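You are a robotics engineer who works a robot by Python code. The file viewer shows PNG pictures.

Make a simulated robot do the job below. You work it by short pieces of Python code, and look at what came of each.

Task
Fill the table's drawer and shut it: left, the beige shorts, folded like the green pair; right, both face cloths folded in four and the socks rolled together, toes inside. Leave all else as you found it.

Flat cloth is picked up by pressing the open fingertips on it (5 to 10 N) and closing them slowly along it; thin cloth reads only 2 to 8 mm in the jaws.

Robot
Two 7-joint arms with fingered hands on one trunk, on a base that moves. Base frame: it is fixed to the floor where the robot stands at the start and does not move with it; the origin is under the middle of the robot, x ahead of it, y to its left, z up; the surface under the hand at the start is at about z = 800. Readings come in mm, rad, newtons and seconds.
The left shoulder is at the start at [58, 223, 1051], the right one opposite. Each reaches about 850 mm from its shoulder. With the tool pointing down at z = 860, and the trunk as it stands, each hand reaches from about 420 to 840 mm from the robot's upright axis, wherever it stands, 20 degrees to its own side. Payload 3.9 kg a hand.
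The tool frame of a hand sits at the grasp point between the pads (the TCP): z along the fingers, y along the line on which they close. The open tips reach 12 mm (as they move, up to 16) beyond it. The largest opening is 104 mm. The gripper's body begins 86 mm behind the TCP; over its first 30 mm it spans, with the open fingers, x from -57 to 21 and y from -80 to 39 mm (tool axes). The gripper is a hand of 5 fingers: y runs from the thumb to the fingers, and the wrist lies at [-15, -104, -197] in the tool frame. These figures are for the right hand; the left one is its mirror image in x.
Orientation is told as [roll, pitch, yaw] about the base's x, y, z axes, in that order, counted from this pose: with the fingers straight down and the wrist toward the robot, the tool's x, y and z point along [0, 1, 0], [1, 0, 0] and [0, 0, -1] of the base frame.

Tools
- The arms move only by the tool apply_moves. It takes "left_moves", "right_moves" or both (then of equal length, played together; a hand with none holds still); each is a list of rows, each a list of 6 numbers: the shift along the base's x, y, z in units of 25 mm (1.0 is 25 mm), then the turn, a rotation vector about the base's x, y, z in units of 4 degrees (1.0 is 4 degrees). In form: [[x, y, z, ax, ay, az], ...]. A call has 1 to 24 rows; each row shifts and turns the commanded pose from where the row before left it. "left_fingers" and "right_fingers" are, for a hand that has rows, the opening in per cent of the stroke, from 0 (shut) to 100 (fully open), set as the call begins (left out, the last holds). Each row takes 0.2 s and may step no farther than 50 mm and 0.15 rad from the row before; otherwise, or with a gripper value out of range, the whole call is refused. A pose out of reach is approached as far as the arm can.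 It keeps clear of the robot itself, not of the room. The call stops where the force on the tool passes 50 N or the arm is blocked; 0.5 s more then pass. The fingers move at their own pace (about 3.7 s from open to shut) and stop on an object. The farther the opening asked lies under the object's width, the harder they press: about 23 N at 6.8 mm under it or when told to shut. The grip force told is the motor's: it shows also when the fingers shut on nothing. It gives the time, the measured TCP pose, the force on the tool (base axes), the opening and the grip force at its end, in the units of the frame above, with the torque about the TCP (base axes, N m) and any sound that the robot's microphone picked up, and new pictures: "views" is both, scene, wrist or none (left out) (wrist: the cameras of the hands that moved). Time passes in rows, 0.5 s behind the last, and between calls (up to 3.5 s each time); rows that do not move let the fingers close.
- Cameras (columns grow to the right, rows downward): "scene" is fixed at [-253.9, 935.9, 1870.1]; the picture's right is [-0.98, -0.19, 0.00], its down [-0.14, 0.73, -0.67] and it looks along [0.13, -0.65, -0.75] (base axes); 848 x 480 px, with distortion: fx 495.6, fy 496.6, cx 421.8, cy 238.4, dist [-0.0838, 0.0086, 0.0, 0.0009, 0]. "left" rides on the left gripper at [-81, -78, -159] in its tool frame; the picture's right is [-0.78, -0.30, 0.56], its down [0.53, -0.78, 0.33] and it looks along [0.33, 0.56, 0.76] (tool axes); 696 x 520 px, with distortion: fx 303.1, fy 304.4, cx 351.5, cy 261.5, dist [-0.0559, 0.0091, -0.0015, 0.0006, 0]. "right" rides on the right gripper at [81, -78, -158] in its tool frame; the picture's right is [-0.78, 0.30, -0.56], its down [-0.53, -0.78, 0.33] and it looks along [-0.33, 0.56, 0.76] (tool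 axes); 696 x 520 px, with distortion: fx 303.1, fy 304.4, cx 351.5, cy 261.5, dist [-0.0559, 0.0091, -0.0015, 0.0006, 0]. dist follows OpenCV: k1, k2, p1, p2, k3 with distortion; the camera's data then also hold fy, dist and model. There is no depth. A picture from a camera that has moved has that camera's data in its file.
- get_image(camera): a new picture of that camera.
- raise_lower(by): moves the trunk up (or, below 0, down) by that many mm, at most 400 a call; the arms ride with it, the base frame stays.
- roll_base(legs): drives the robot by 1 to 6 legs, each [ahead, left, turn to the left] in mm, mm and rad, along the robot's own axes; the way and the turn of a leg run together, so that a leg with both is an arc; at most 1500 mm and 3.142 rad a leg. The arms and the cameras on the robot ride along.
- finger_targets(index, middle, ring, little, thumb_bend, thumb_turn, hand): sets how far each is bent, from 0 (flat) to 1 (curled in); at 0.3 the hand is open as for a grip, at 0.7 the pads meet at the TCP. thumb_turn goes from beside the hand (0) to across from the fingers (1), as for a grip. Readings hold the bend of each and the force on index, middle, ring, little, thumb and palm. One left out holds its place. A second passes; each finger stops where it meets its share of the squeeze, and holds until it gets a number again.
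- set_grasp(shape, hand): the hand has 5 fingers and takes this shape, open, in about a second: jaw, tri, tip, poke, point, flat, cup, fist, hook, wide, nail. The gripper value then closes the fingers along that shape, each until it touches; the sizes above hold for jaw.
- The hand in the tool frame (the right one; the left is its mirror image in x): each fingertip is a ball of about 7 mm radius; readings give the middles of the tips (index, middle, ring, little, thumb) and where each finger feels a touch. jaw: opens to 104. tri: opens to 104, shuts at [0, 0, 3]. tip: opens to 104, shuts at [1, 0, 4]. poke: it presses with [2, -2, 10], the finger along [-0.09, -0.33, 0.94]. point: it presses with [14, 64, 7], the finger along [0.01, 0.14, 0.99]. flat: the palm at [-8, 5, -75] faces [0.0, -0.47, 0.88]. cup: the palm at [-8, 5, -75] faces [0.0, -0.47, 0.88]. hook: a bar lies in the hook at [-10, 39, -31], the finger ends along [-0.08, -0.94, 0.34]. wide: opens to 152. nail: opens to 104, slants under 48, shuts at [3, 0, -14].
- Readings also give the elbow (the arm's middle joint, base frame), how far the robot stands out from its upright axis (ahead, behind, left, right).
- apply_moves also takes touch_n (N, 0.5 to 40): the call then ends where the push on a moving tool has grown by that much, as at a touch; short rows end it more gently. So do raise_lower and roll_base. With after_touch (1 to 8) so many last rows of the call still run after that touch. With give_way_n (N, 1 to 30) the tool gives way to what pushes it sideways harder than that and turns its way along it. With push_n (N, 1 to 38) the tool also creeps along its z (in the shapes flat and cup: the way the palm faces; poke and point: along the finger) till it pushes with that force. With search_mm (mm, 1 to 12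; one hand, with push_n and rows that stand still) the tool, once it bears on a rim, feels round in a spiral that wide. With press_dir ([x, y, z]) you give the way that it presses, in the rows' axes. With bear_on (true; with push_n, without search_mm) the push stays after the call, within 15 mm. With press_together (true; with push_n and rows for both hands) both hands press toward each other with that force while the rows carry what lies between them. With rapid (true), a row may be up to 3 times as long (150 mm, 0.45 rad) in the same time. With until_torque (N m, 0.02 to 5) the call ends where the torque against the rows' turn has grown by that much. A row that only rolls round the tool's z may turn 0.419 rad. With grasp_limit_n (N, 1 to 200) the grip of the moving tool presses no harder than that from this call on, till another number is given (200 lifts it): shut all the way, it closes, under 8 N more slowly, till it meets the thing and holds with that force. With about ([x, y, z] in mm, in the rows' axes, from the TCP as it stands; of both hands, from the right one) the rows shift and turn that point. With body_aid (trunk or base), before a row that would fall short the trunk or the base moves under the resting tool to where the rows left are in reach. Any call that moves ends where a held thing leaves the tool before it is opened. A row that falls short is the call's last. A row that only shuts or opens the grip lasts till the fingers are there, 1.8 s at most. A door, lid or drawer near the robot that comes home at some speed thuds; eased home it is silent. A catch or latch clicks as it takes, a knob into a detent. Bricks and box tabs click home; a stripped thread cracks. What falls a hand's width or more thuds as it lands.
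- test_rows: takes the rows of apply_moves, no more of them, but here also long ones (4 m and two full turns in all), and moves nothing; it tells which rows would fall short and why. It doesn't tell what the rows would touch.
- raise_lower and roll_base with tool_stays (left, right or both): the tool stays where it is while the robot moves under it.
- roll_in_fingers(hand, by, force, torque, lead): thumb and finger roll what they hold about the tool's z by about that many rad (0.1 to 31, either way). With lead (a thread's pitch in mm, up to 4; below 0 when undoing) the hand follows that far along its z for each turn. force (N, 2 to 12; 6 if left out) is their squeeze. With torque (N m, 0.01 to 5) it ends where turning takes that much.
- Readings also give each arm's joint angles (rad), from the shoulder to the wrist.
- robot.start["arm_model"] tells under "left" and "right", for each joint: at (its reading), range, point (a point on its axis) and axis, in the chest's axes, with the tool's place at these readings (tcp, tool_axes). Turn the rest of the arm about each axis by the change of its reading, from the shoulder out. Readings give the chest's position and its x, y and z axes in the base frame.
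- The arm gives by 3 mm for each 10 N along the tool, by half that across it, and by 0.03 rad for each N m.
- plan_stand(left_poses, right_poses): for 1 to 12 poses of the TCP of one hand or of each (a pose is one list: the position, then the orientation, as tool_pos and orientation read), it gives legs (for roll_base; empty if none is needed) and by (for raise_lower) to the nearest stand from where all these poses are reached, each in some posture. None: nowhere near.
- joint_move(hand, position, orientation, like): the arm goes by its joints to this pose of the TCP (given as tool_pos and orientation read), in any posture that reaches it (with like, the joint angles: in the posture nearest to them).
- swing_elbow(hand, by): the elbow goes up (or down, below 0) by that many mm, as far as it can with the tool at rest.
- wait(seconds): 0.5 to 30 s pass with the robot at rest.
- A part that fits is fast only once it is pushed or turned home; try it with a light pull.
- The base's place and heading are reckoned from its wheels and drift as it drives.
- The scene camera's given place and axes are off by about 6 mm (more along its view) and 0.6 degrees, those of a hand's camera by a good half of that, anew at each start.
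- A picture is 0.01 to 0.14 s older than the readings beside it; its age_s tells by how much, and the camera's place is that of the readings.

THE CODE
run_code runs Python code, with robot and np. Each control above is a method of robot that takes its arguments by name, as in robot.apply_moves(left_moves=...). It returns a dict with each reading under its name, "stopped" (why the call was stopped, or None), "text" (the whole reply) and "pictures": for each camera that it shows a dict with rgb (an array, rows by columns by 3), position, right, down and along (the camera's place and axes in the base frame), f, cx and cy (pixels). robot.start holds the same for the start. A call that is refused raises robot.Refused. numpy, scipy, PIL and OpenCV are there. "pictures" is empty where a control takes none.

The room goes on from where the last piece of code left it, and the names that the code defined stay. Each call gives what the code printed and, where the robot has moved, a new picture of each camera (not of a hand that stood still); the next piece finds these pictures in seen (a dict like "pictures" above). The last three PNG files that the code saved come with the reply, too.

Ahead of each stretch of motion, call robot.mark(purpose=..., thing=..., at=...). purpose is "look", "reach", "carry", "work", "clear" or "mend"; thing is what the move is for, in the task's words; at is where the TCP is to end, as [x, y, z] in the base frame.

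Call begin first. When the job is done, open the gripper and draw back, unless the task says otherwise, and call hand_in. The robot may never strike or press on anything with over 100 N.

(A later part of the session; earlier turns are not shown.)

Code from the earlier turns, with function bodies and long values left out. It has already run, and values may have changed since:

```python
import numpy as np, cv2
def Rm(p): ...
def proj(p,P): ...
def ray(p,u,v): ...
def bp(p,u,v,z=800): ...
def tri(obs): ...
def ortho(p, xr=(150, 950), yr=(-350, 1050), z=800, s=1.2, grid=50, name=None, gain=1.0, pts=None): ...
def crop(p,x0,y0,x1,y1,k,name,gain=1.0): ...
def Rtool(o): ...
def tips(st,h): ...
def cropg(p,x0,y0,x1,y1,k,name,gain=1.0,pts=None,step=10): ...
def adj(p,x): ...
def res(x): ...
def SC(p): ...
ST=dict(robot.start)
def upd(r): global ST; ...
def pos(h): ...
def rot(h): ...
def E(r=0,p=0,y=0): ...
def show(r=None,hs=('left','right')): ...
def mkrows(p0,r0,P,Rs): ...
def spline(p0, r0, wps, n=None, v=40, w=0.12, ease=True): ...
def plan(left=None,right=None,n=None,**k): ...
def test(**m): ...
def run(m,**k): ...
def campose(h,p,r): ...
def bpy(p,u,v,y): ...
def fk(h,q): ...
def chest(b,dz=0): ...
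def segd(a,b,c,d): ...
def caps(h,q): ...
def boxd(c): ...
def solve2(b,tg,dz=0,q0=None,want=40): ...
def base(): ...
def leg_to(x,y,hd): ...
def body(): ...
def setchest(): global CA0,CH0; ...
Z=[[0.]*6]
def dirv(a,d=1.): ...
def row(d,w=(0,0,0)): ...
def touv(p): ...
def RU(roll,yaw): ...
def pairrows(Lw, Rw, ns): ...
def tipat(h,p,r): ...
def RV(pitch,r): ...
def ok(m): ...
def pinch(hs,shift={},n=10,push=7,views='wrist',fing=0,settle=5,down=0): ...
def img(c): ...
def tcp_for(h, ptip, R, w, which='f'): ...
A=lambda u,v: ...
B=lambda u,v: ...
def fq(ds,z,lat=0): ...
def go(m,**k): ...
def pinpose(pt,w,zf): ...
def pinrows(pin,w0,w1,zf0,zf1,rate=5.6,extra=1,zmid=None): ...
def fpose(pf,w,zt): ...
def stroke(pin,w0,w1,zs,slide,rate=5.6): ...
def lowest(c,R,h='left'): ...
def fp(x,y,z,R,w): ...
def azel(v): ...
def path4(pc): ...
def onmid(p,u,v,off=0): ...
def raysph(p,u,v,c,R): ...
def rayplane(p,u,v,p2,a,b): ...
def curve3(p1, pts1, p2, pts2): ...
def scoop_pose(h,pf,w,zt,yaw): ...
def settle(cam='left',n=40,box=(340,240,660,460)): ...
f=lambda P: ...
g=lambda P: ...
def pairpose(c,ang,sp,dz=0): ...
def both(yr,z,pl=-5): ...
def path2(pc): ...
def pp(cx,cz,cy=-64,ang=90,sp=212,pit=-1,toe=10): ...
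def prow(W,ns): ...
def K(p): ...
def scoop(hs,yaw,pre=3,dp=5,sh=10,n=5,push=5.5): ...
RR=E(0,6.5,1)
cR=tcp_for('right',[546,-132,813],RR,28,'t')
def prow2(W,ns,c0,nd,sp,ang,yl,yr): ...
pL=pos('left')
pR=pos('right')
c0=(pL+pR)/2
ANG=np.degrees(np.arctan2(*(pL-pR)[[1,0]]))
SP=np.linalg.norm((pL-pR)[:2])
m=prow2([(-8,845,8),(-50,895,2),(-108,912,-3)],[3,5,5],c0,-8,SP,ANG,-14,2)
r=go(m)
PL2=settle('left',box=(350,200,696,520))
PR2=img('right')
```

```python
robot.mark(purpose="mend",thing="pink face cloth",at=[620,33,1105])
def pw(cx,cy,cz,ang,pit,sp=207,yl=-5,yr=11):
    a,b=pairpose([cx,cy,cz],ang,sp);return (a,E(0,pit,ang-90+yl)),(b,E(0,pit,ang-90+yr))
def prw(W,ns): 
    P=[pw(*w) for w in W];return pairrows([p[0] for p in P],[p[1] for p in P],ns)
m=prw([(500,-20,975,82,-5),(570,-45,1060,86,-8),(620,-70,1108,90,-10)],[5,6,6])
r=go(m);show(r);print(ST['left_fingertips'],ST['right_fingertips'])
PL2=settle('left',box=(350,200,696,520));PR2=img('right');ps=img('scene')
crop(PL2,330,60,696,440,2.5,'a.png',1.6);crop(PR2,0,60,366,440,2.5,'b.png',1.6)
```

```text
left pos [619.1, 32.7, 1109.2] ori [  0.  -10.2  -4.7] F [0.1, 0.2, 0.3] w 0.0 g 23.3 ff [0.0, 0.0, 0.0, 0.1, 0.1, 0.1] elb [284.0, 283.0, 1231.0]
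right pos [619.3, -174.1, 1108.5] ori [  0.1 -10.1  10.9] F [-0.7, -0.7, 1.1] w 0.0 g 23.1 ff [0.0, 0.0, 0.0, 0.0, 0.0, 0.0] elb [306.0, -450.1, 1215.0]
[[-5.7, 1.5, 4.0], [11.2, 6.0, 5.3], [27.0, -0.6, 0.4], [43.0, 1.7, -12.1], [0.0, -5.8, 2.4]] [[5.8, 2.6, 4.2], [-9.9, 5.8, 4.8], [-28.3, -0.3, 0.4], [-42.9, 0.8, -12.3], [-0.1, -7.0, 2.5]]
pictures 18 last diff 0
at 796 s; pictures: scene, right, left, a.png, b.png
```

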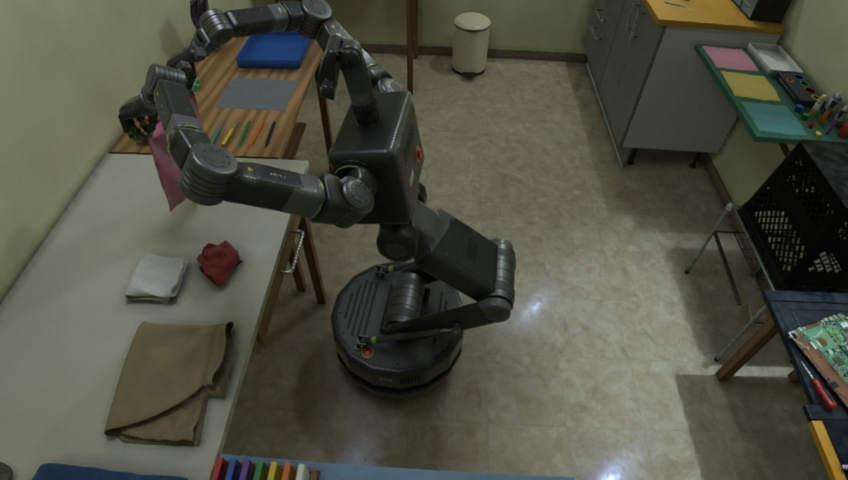

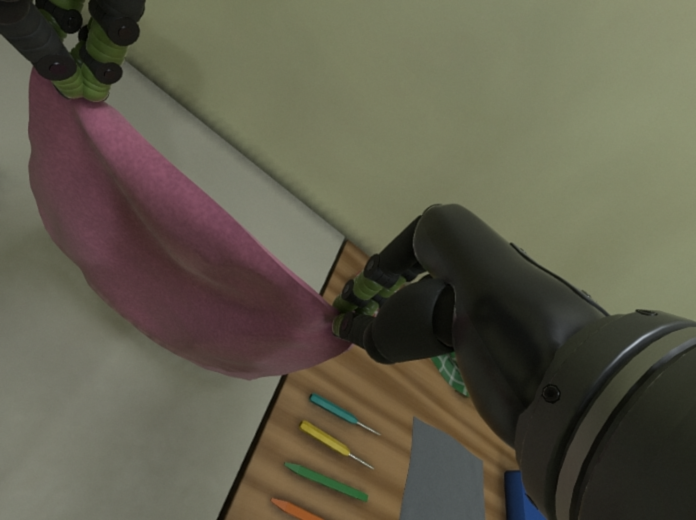

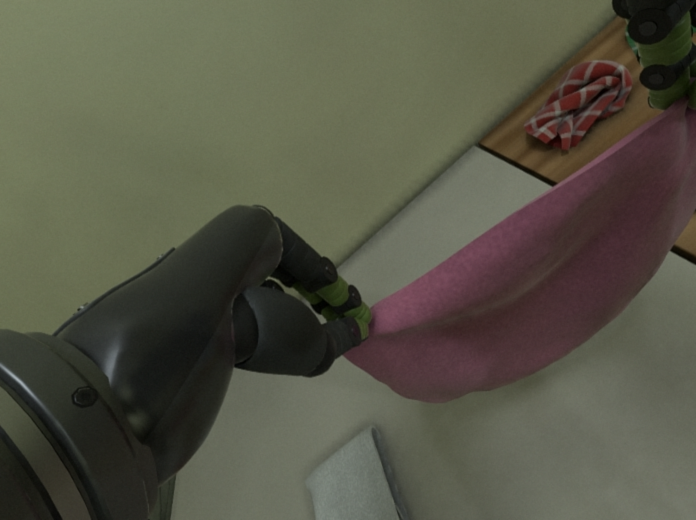

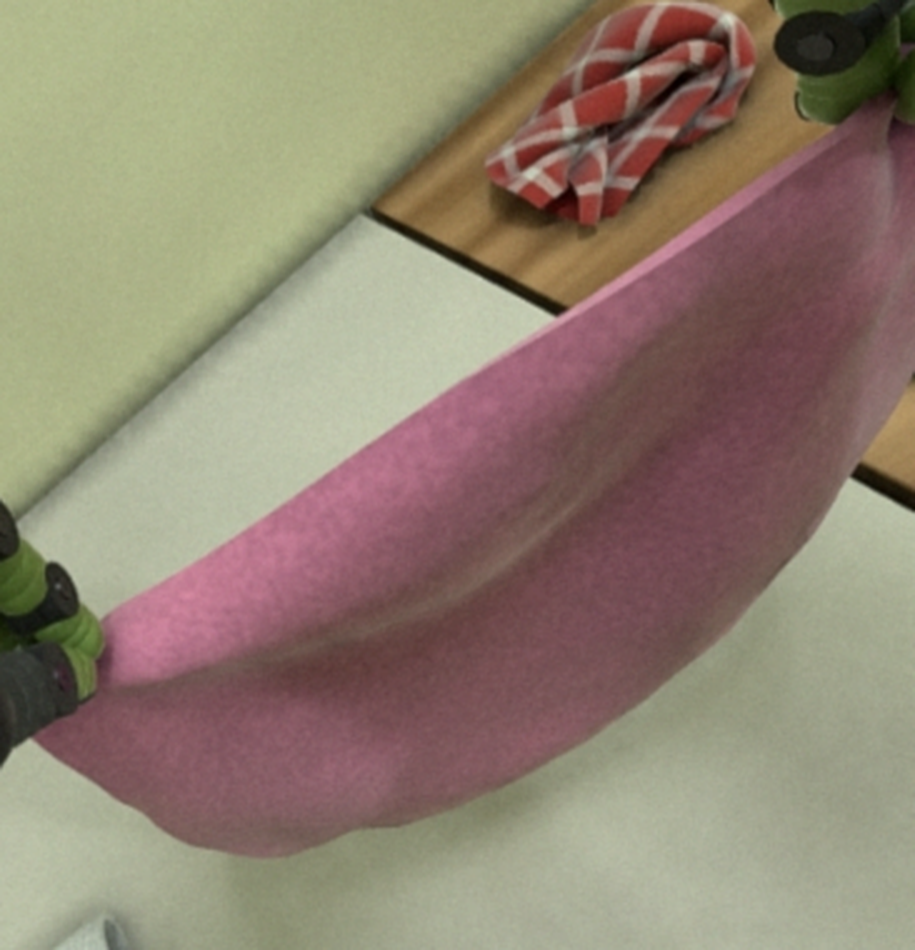

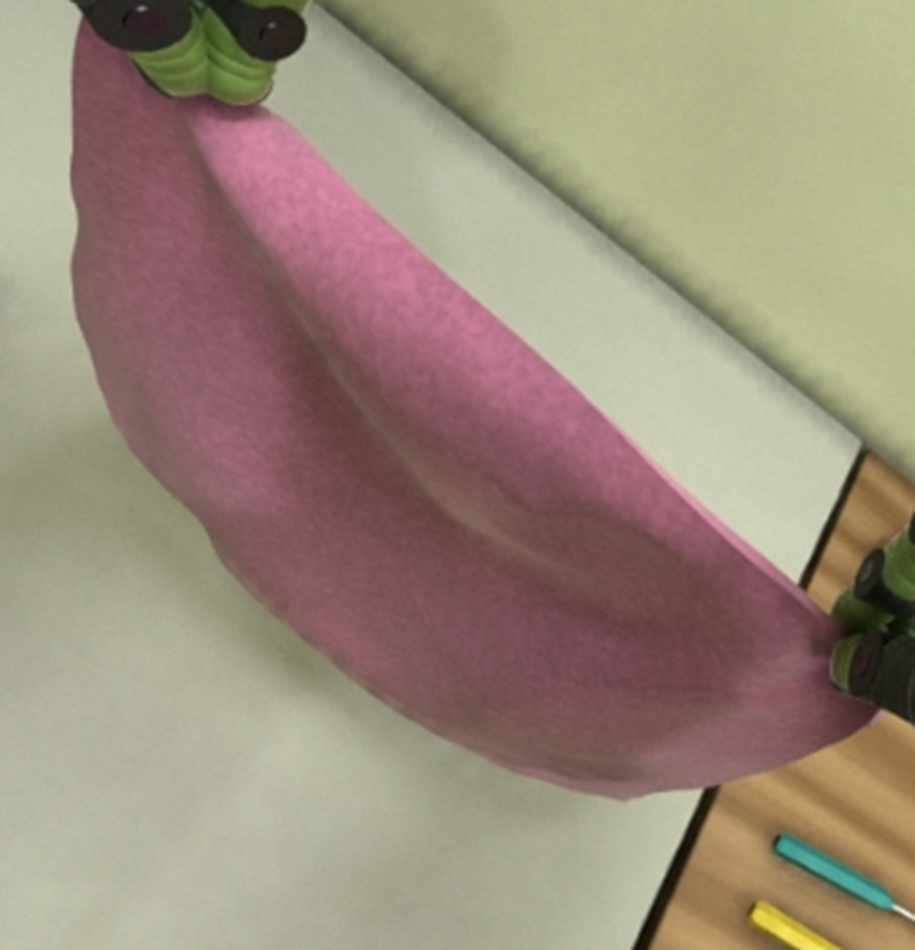

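```python
robot.mark(purpose="work",thing="pink face cloth",at=[440,34,930])
m=prw([(613,-72,1074,90,-10,212),(577,-73,1054,90,-9,213),(505,-73,990,90,-6,213),(438,-73,930,90,-3,213)],[4,4,6,7])
r=go(m);show(r);print(ST['left_fingertips'],ST['right_fingertips'])
PL2=settle('left',box=(350,200,696,520));PR2=img('right')
ortho(PL2,(380,700),(-260,160),804,2.2,name='a.png',gain=1.7)
ortho(PR2,(380,700),(-260,160),804,2.2,name='b.png',gain=1.7)
```

```text
left pos [438.2, 33.6, 929.1] ori [ 0.2 -3.1 -5.3] F [0.1, -1.3, 0.5] w 0.0 g 22.7 ff [0.1, 0.1, 0.0, 0.1, 0.0, 0.0] elb [260.0, 345.0, 1194.0]
right pos [437.8, -178.8, 930.0] ori [ 0.1 -3.3 10.6] F [0.0, 0.9, 1.2] w 0.0 g 22.7 ff [0.0, 0.0, 0.0, 0.1, 0.1, 0.0] elb [288.0, -512.0, 1173.0]
[[-5.7, 1.5, 4.0], [11.2, 6.0, 5.3], [27.0, -0.6, 0.4], [43.0, 1.7, -12.1], [0.0, -5.8, 2.4]] [[5.8, 2.6, 4.2], [-9.9, 5.8, 4.8], [-28.3, -0.3, 0.4], [-42.9, 0.8, -12.3], [-0.1, -7.0, 2.5]]
pictures 5 last diff 0
at 801 s; pictures: scene, right, left, a.png, b.png
```

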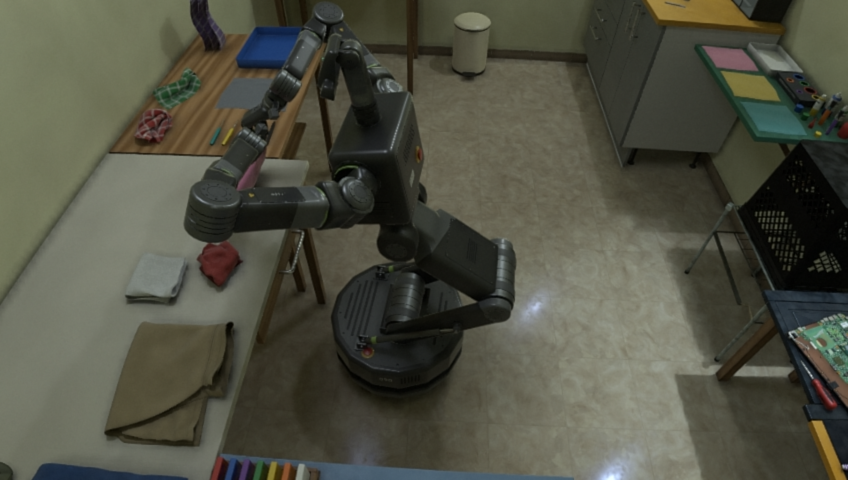

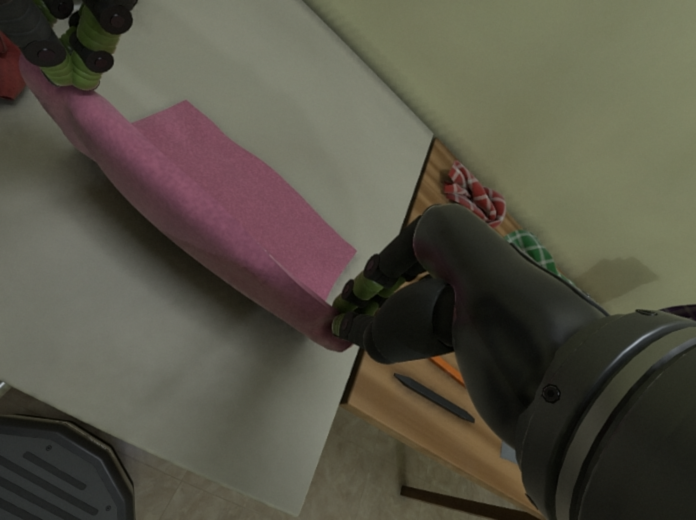

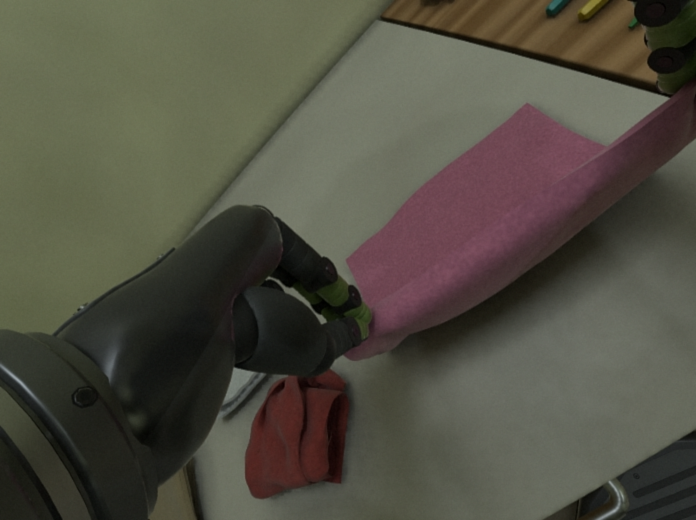

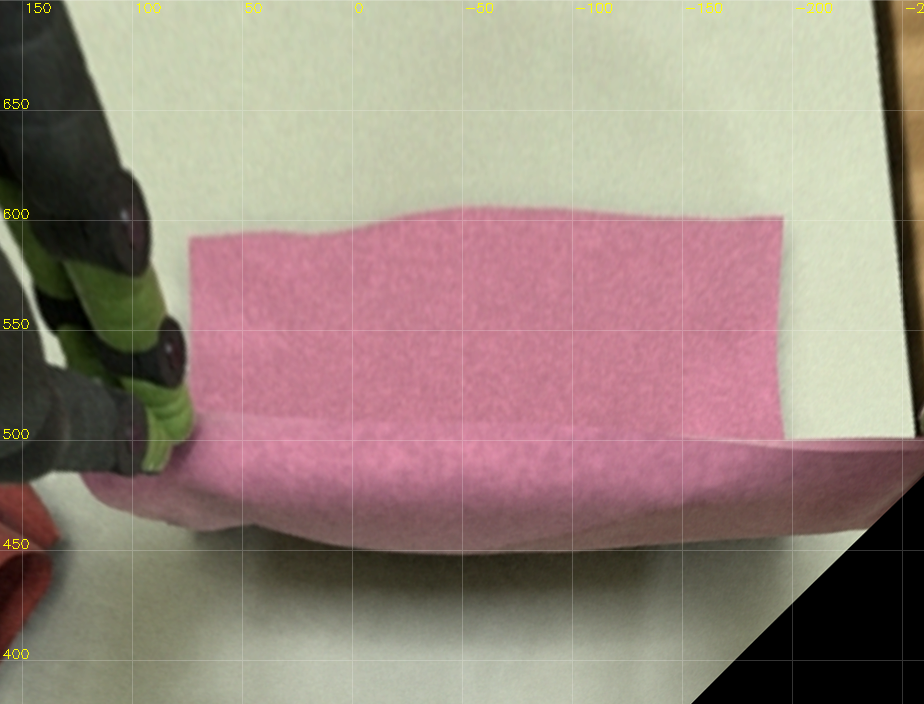

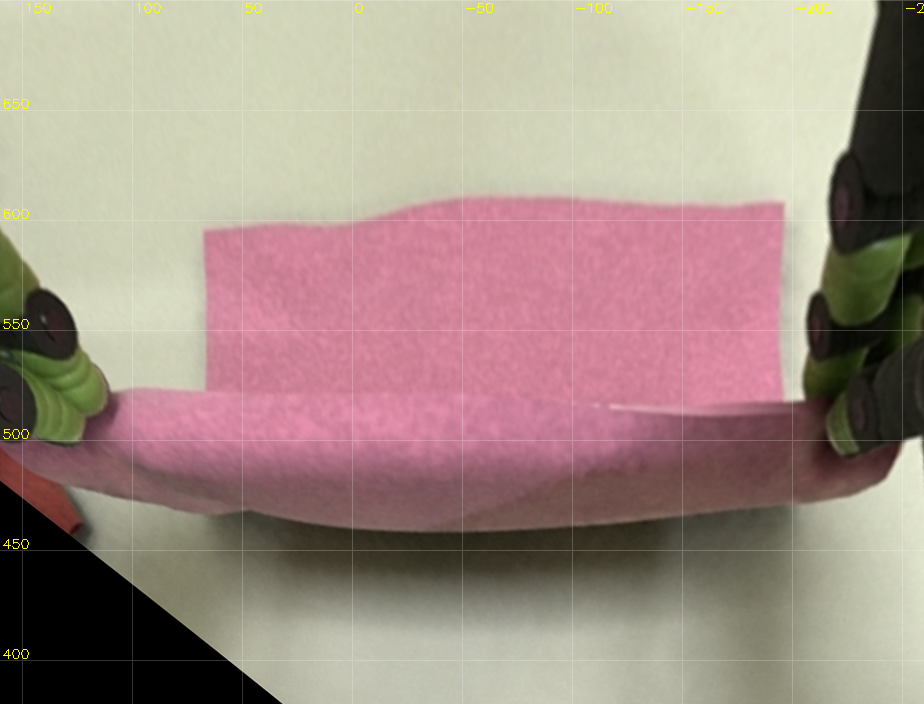

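```python
robot.mark(purpose="work",thing="pink face cloth",at=[582,43,825])
m=prw([(476,913,0,0,0,0)][:0]+[(476,-68,913,92,-3,211),(521,-64,899,92.5,-3,210),(556,-62,870,92.5,-2,210),(578,-62,843,92.5,0,210),(587,-62,826,92.5,2,210)],[4,4,3,3,3])
r=go(m);show(r);print(ST['left_fingertips'],ST['right_fingertips'])
PL2=settle('left',box=(350,100,696,520));PR2=img('right')
ortho(PL2,(380,700),(-260,160),808,2.2,name='a.png',gain=1.7)
ortho(PR2,(380,700),(-260,160),808,2.2,name='b.png',gain=1.7)
```

```text
left pos [583.2, 42.8, 826.1] ori [ 0.1  2.2 -2.5] F [-0.2, -0.1, 0.9] w 0.0 g 22.9 ff [0.1, 0.0, 0.0, 0.0, 0.0, 0.0] elb [328.0, 299.0, 1134.0]
right pos [591.6, -166.7, 825.8] ori [ 0.   2.  13.8] F [-0.8, 0.2, 2.0] w 0.0 g 23.0 ff [0.1, 0.0, 0.1, 0.0, 0.0, 0.0] elb [350.0, -457.0, 1107.0]
[[-5.7, 1.5, 4.0], [11.2, 6.0, 5.3], [27.0, -0.6, 0.4], [43.0, 1.7, -12.1], [0.0, -5.8, 2.4]] [[5.8, 2.6, 4.2], [-9.9, 5.8, 4.8], [-28.3, -0.3, 0.4], [-42.9, 0.8, -12.3], [0.1, -8.8, 3.9]]
pictures 5 last diff 0
at 805 s; pictures: scene, right, left, a.png, b.png
```

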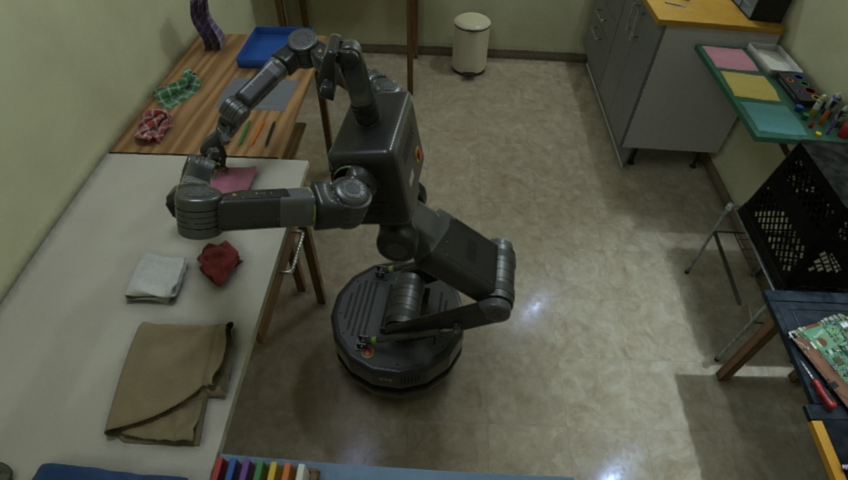

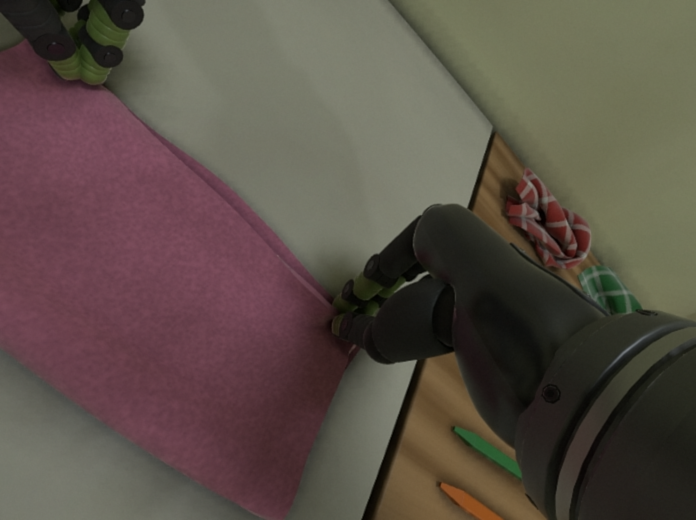

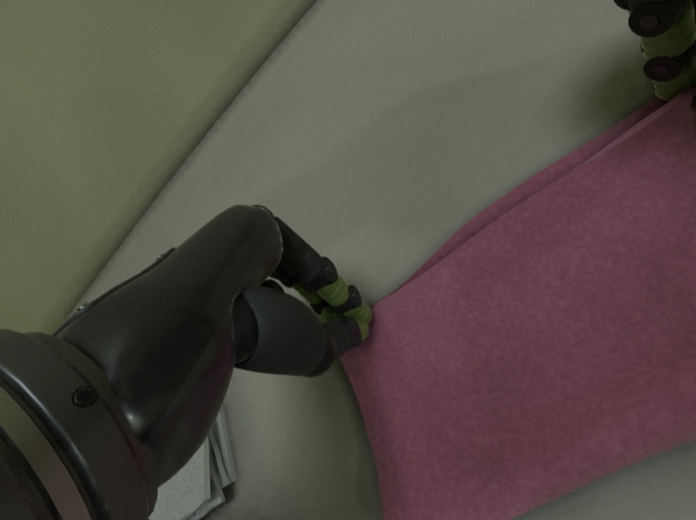

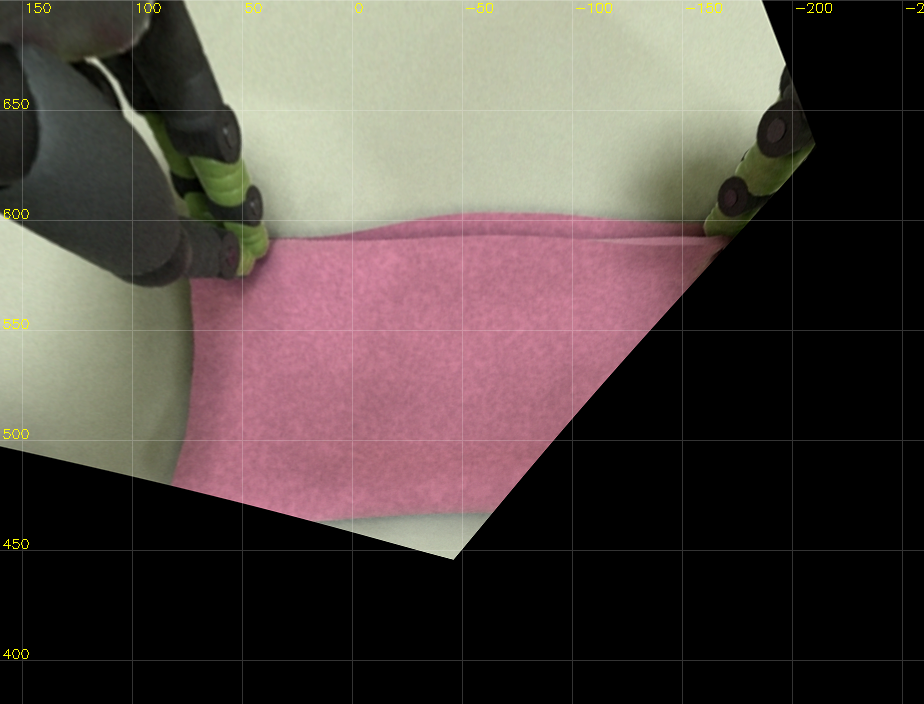

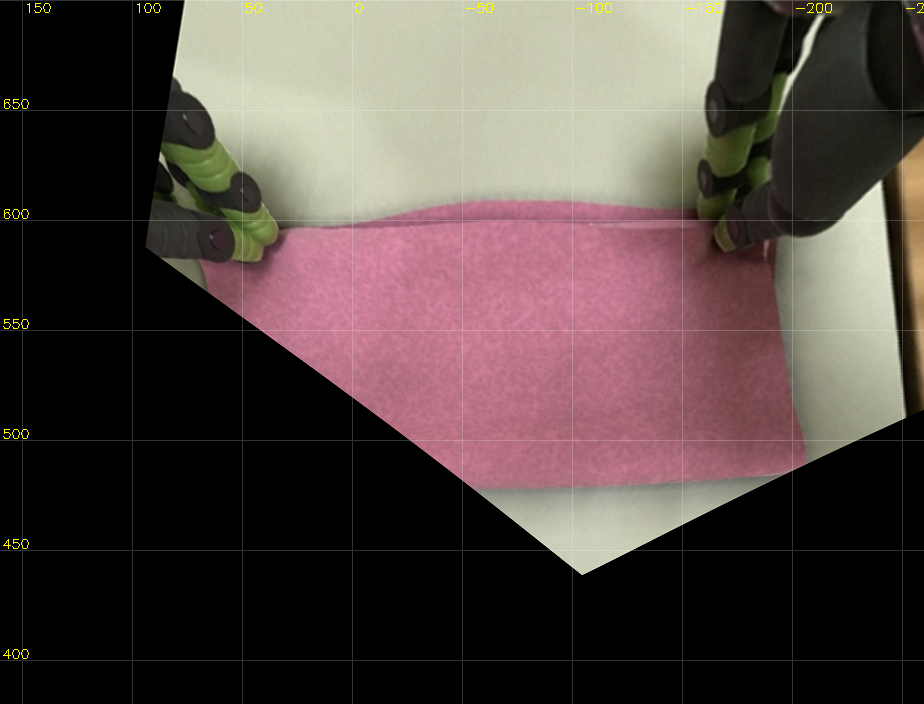

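```python
robot.mark(purpose="clear",thing="pink face cloth",at=[600,175,925])
pL=pos('left');pR=pos('right')
m=pairrows([(pL+dirv(-2.5,10),None),(pL+dirv(-2.5,13)+[0,0,28],None)],[(pR+dirv(13,10),None),(pR+dirv(13,13)+[0,0,28],None)],[5,3])
r=go(m,left_fingers=24,right_fingers=30)
robot.mark(purpose="reach",thing="pink face cloth",at=[518,58,816])
m=pairrows([(np.array([600,120,900.]),E(0,-3,-25)),(np.array([600,180,925.]),E(0,-5,-50))],[(np.array([575,-150,890.]),E(0,2,40)),(np.array([545,-100,895.]),E(0,4,68))],[4,5])
r=go(m);show(r)
PL2=settle('left',box=(350,0,696,420));PR2=img('right')
ortho(PL2,(380,700),(-260,160),806,2.2,name='a.png',gain=1.7)
ortho(PR2,(380,700),(-260,160),806,2.2,name='b.png',gain=1.7)
crop(PL2,430,30,696,330,3,'c.png',1.8)
```

```text
left pos [599.7, 180.6, 925.3] ori [ -0.3  -5.1 -49.7] F [0.3, 0.5, 0.3] w 26.0 g 0.0 ff [0.1, 0.0, 0.0, 0.0, 0.0, 0.1] elb [250.0, 396.0, 1096.0]
right pos [544.1, -100.2, 895.5] ori [ 0.   4.4 68. ] F [-0.6, -0.2, 0.4] w 31.6 g 0.0 ff [0.0, 0.0, 0.1, 0.0, 0.1, 0.0] elb [357.0, -444.0, 1103.0]
pictures 5 last diff 0
at 809 s; pictures: scene, right, left, a.png, b.png, c.png
```

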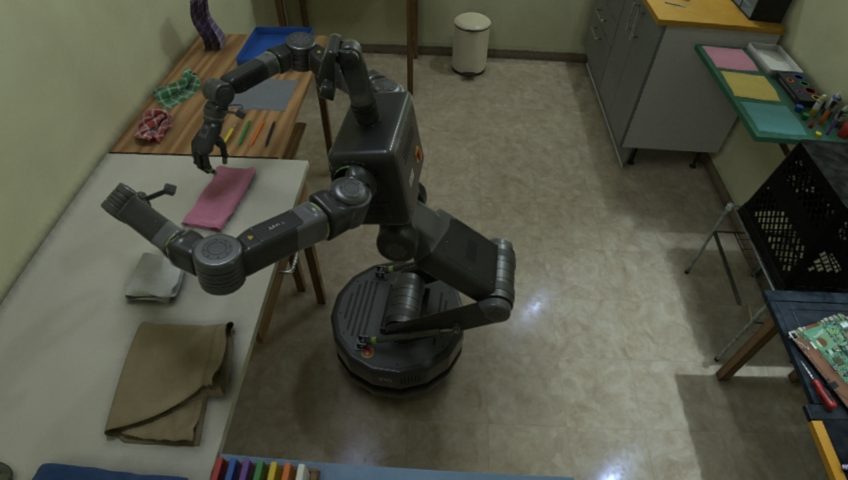

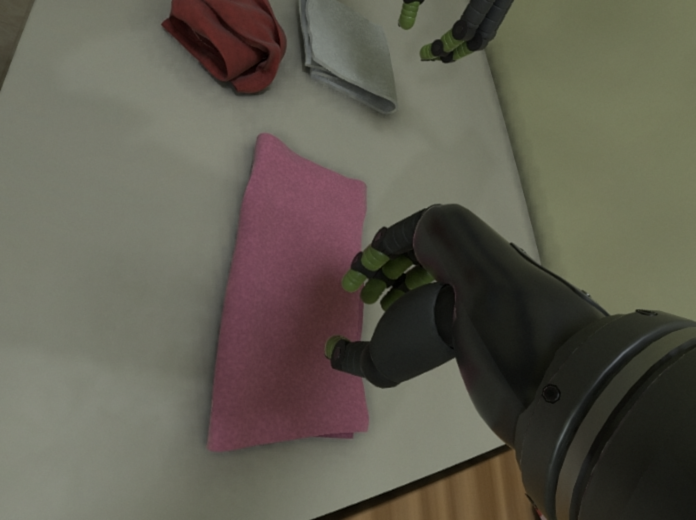

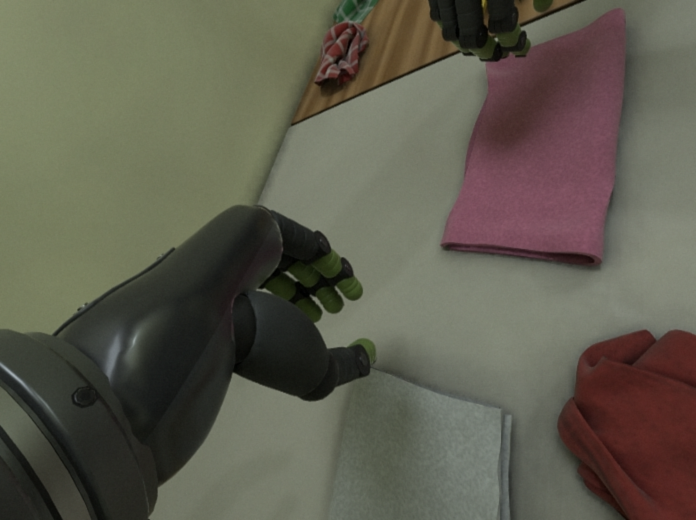

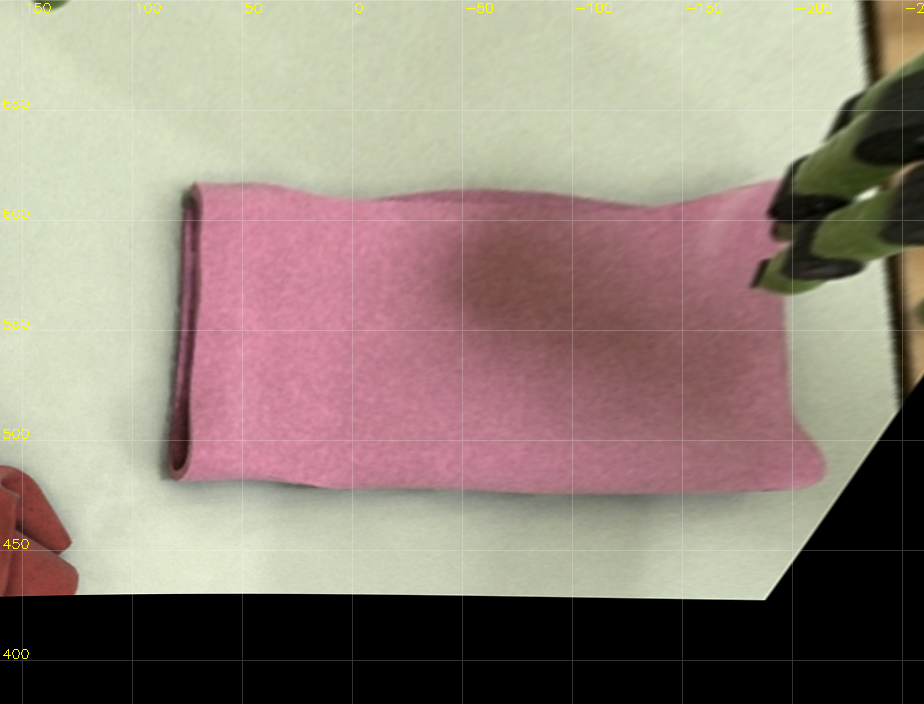

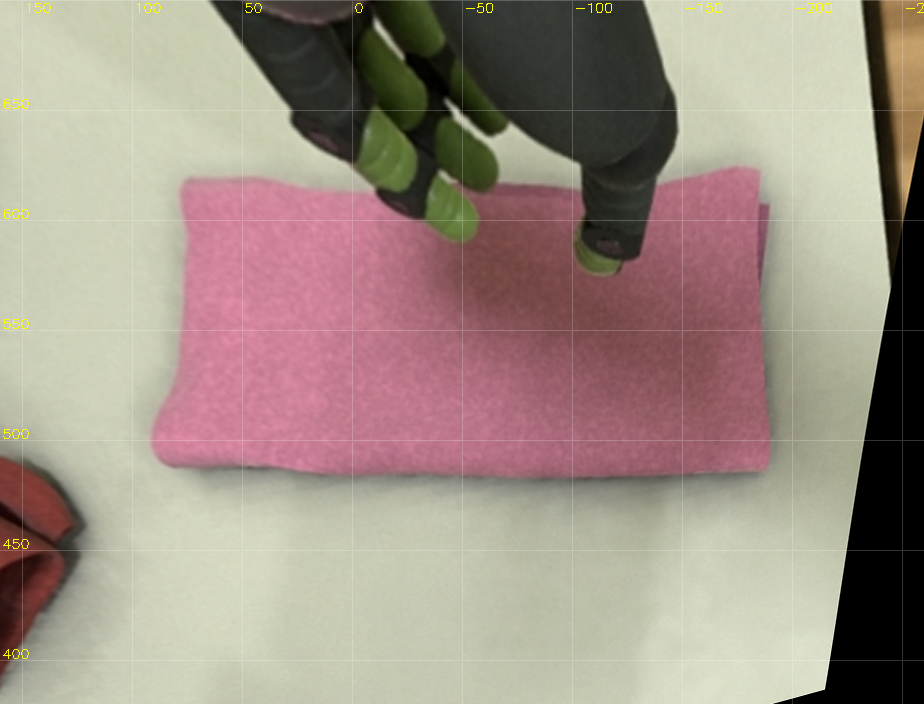

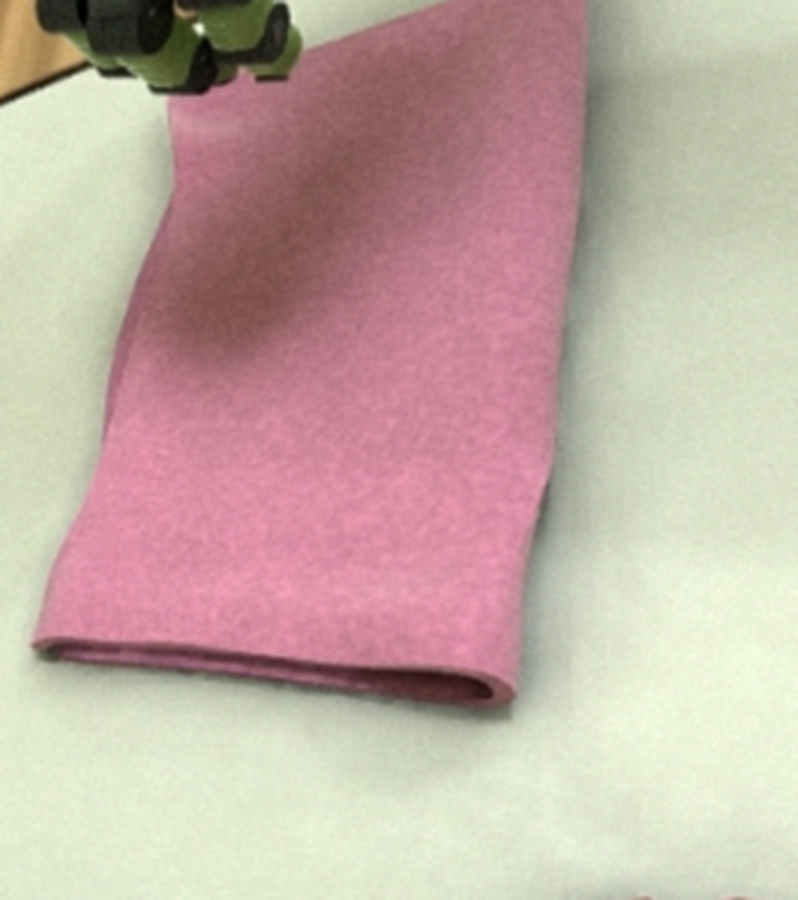

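```python
RR=E(0,7,88)
cR=tcp_for('right',[546,86.5,808.5],RR,31,'f');print(cR)
m=pairrows(None,[(np.array([544,10,875.]),E(0,6,84)),(cR+[0,-2,32],RR),(cR+[0,0,7],RR)],[5,3,3])
r=go(m);show(r,('right',))
PR2=img('right')
ortho(PR2,(460,640),(-30,150),803,5,grid=10,pts=tips(ST,'right'),name='a.png',gain=1.7)
print(np.round(tips(ST,'right'),1))
```

```text
[545.2355005   64.60759868 814.71597176]
right pos [545.4, 65.5, 821.2] ori [-0.2  7.  87.8] F [-0.4, 0.4, 0.8] w 31.6 g 0.0 ff [0.1, 0.0, 0.0, 0.1, 0.0, 0.0] elb [388.0, -270.0, 1048.0]
[[540.4  88.5 815. ]
 [556.4  87.1 814.8]
 [573.8  87.8 818.6]
 [588.5  89.8 830.6]
 [544.   41.7 820.8]]
at 812 s; pictures: scene, right, a.png
```

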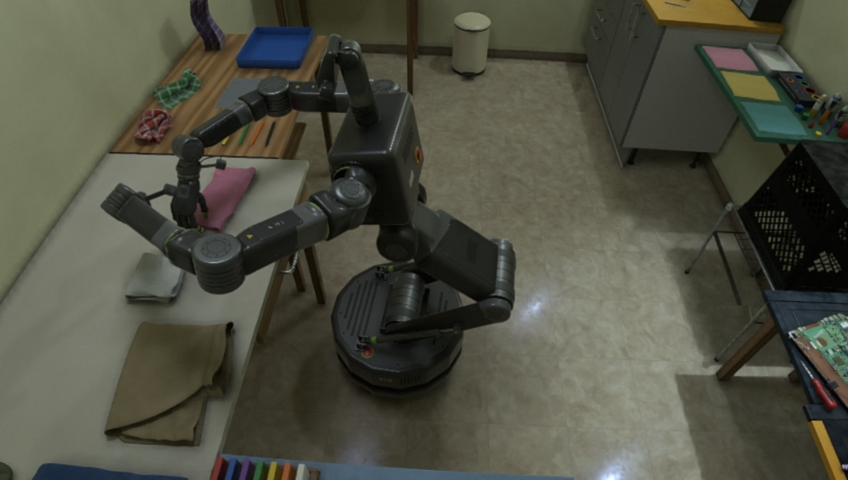

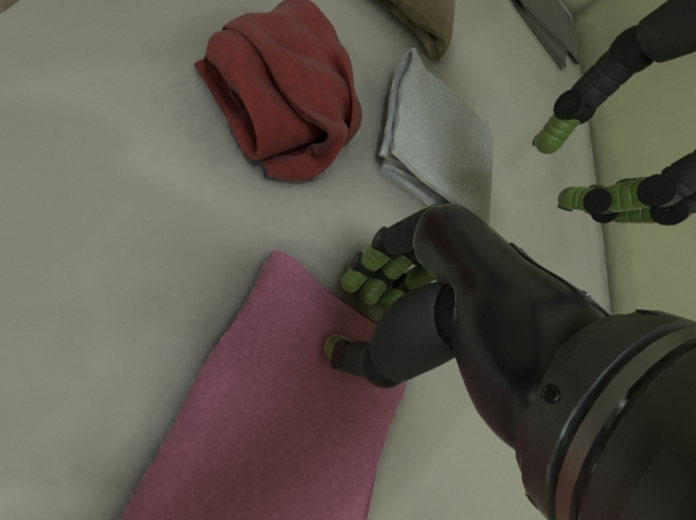

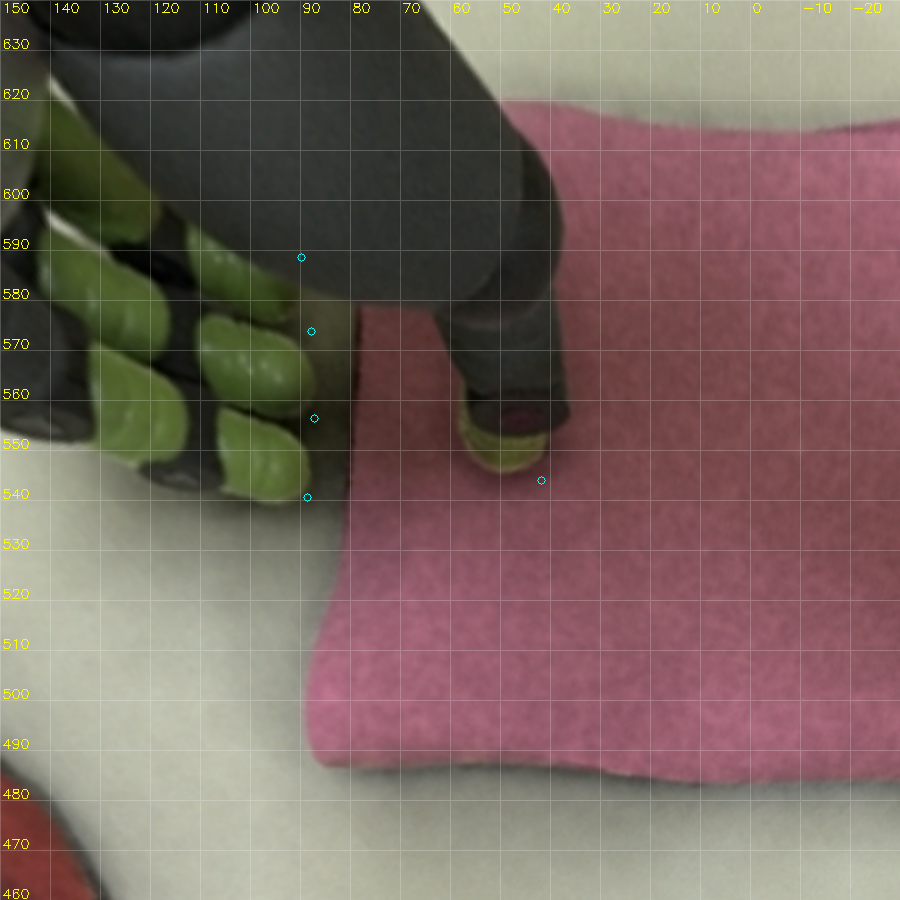

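```python
robot.mark(purpose="work",thing="pink face cloth",at=[545,52,815])
r=upd(robot.apply_moves(right_moves=[row((0,-0.7,-2.5))]*2+Z*4,push_n=6.5,press_dir=[0,0,-1]));show(r,('right',));print(np.round(tips(ST,'right'),1))
ff=sum(ST['right_finger forces'][:2]);print(ff)
if 1.0<ff<5.3:
    r=scoop(('right',),dict(right=88),pre=0,dp=5,sh=12,n=6,push=6.5)
PR2=img('right');crop(PR2,240,200,460,420,4,'a.png',1.8)
```

```text
right pos [545.7, 64.8, 814.8] ori [-0.2  6.4 88.2] F [0.9, 1.2, 6.8] w 31.2 g 0.1 ff [5.3, 0.0, 0.0, 0.0, 0.0, 0.0] elb [388.0, -272.0, 1042.0]
[[540.7  86.4 809. ]
 [556.5  86.5 808.6]
 [573.9  87.3 812.5]
 [588.7  89.3 824.4]
 [544.5  41.  814.2]]
5.3
at 814 s; pictures: scene, right, a.png
```

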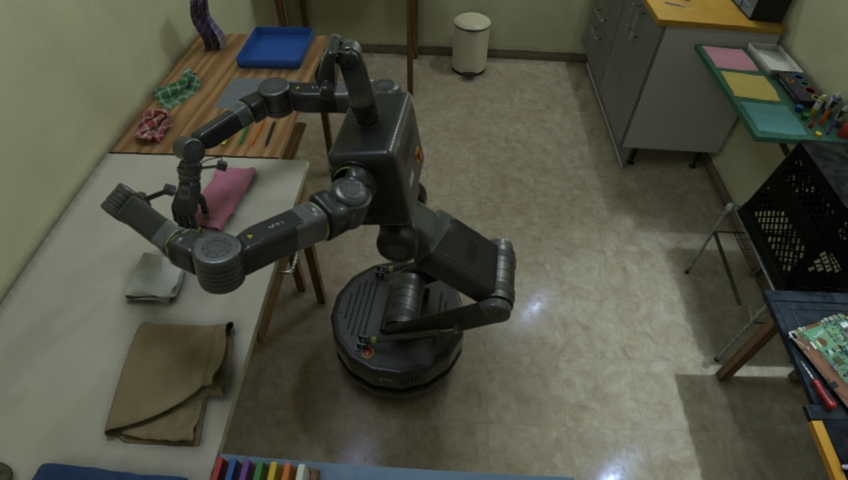

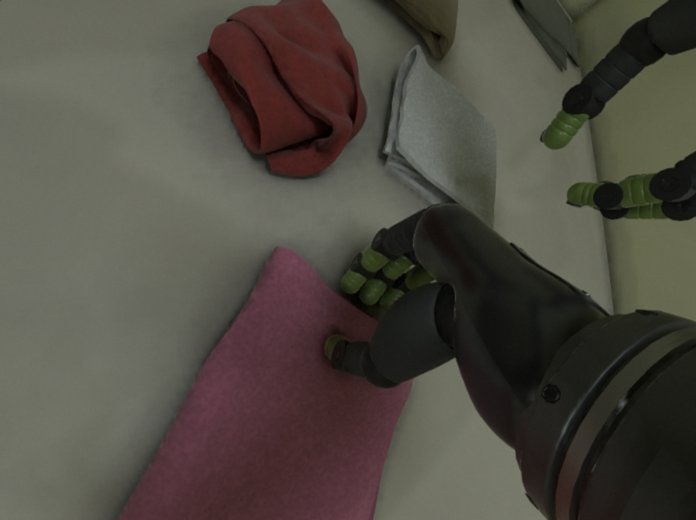

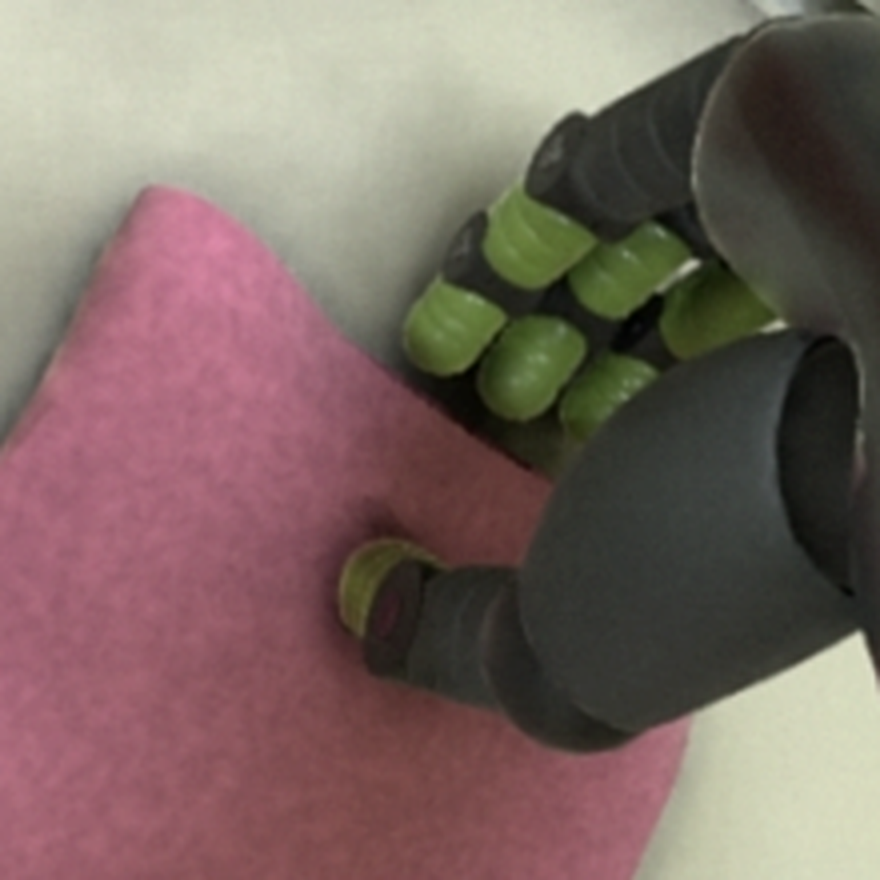

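```python
r=scoop(('right',),dict(right=88),pre=0,dp=4.5,sh=12,n=6,push=6.5)
f=np.array(ST['right_fingertips']);gap=f[0,1]-f[4,1];print('gap',gap)
if gap>12:
    robot.mark(purpose="work",thing="pink face cloth",at=[547,-170,828])
    m=pairrows(None,[(np.array([545,46,850.]),E(0,7,88)),(np.array([545,15,902.]),E(0,2,89)),(np.array([546,-45,926.]),E(0,-3,90))],[3,4,5])
    r=go(m);show(r,('right',));print(ST['right_fingertips'])
PL2=settle('left',box=(450,0,696,300));PR2=img('right');ps=img('scene')
crop(PL2,420,0,696,280,3.3,'b.png',1.8);crop(ps,170,130,290,250,7,'c.png',1.7);crop(PR2,140,200,460,520,3,'a.png',1.8)
```

```text
right pos [545.5, 52.4, 814.2] ori [-0.3 11.1 88.1] F [1.0, 0.8, 7.4] w 0.0 g 23.4 ff [0.0, 0.1, 0.0, 0.0, 0.0, 0.1] elb [387.0, -266.0, 1049.0]
right [[7.0, 2.6, 3.9], [-6.4, 1.9, 5.5], [-27.0, 0.4, 0.5], [-42.7, 2.3, -12.0], [2.5, -14.1, 3.3]]
gap 16.7
right pos [545.2, -46.1, 922.4] ori [ 0.3 -2.9 89.9] F [-1.1, 0.3, -0.2] w 0.0 g 22.8 ff [0.0, 0.0, 0.1, 0.0, 0.0, 0.0] elb [377.0, -401.0, 1072.0]
[[7.4, 3.8, 3.8], [-6.1, 2.3, 6.2], [-26.8, -1.1, 0.9], [-42.7, 2.3, -12.0], [2.5, -14.1, 3.3]]
pictures 7 last diff 0
at 819 s; pictures: scene, right, b.png, c.png, a.png
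```

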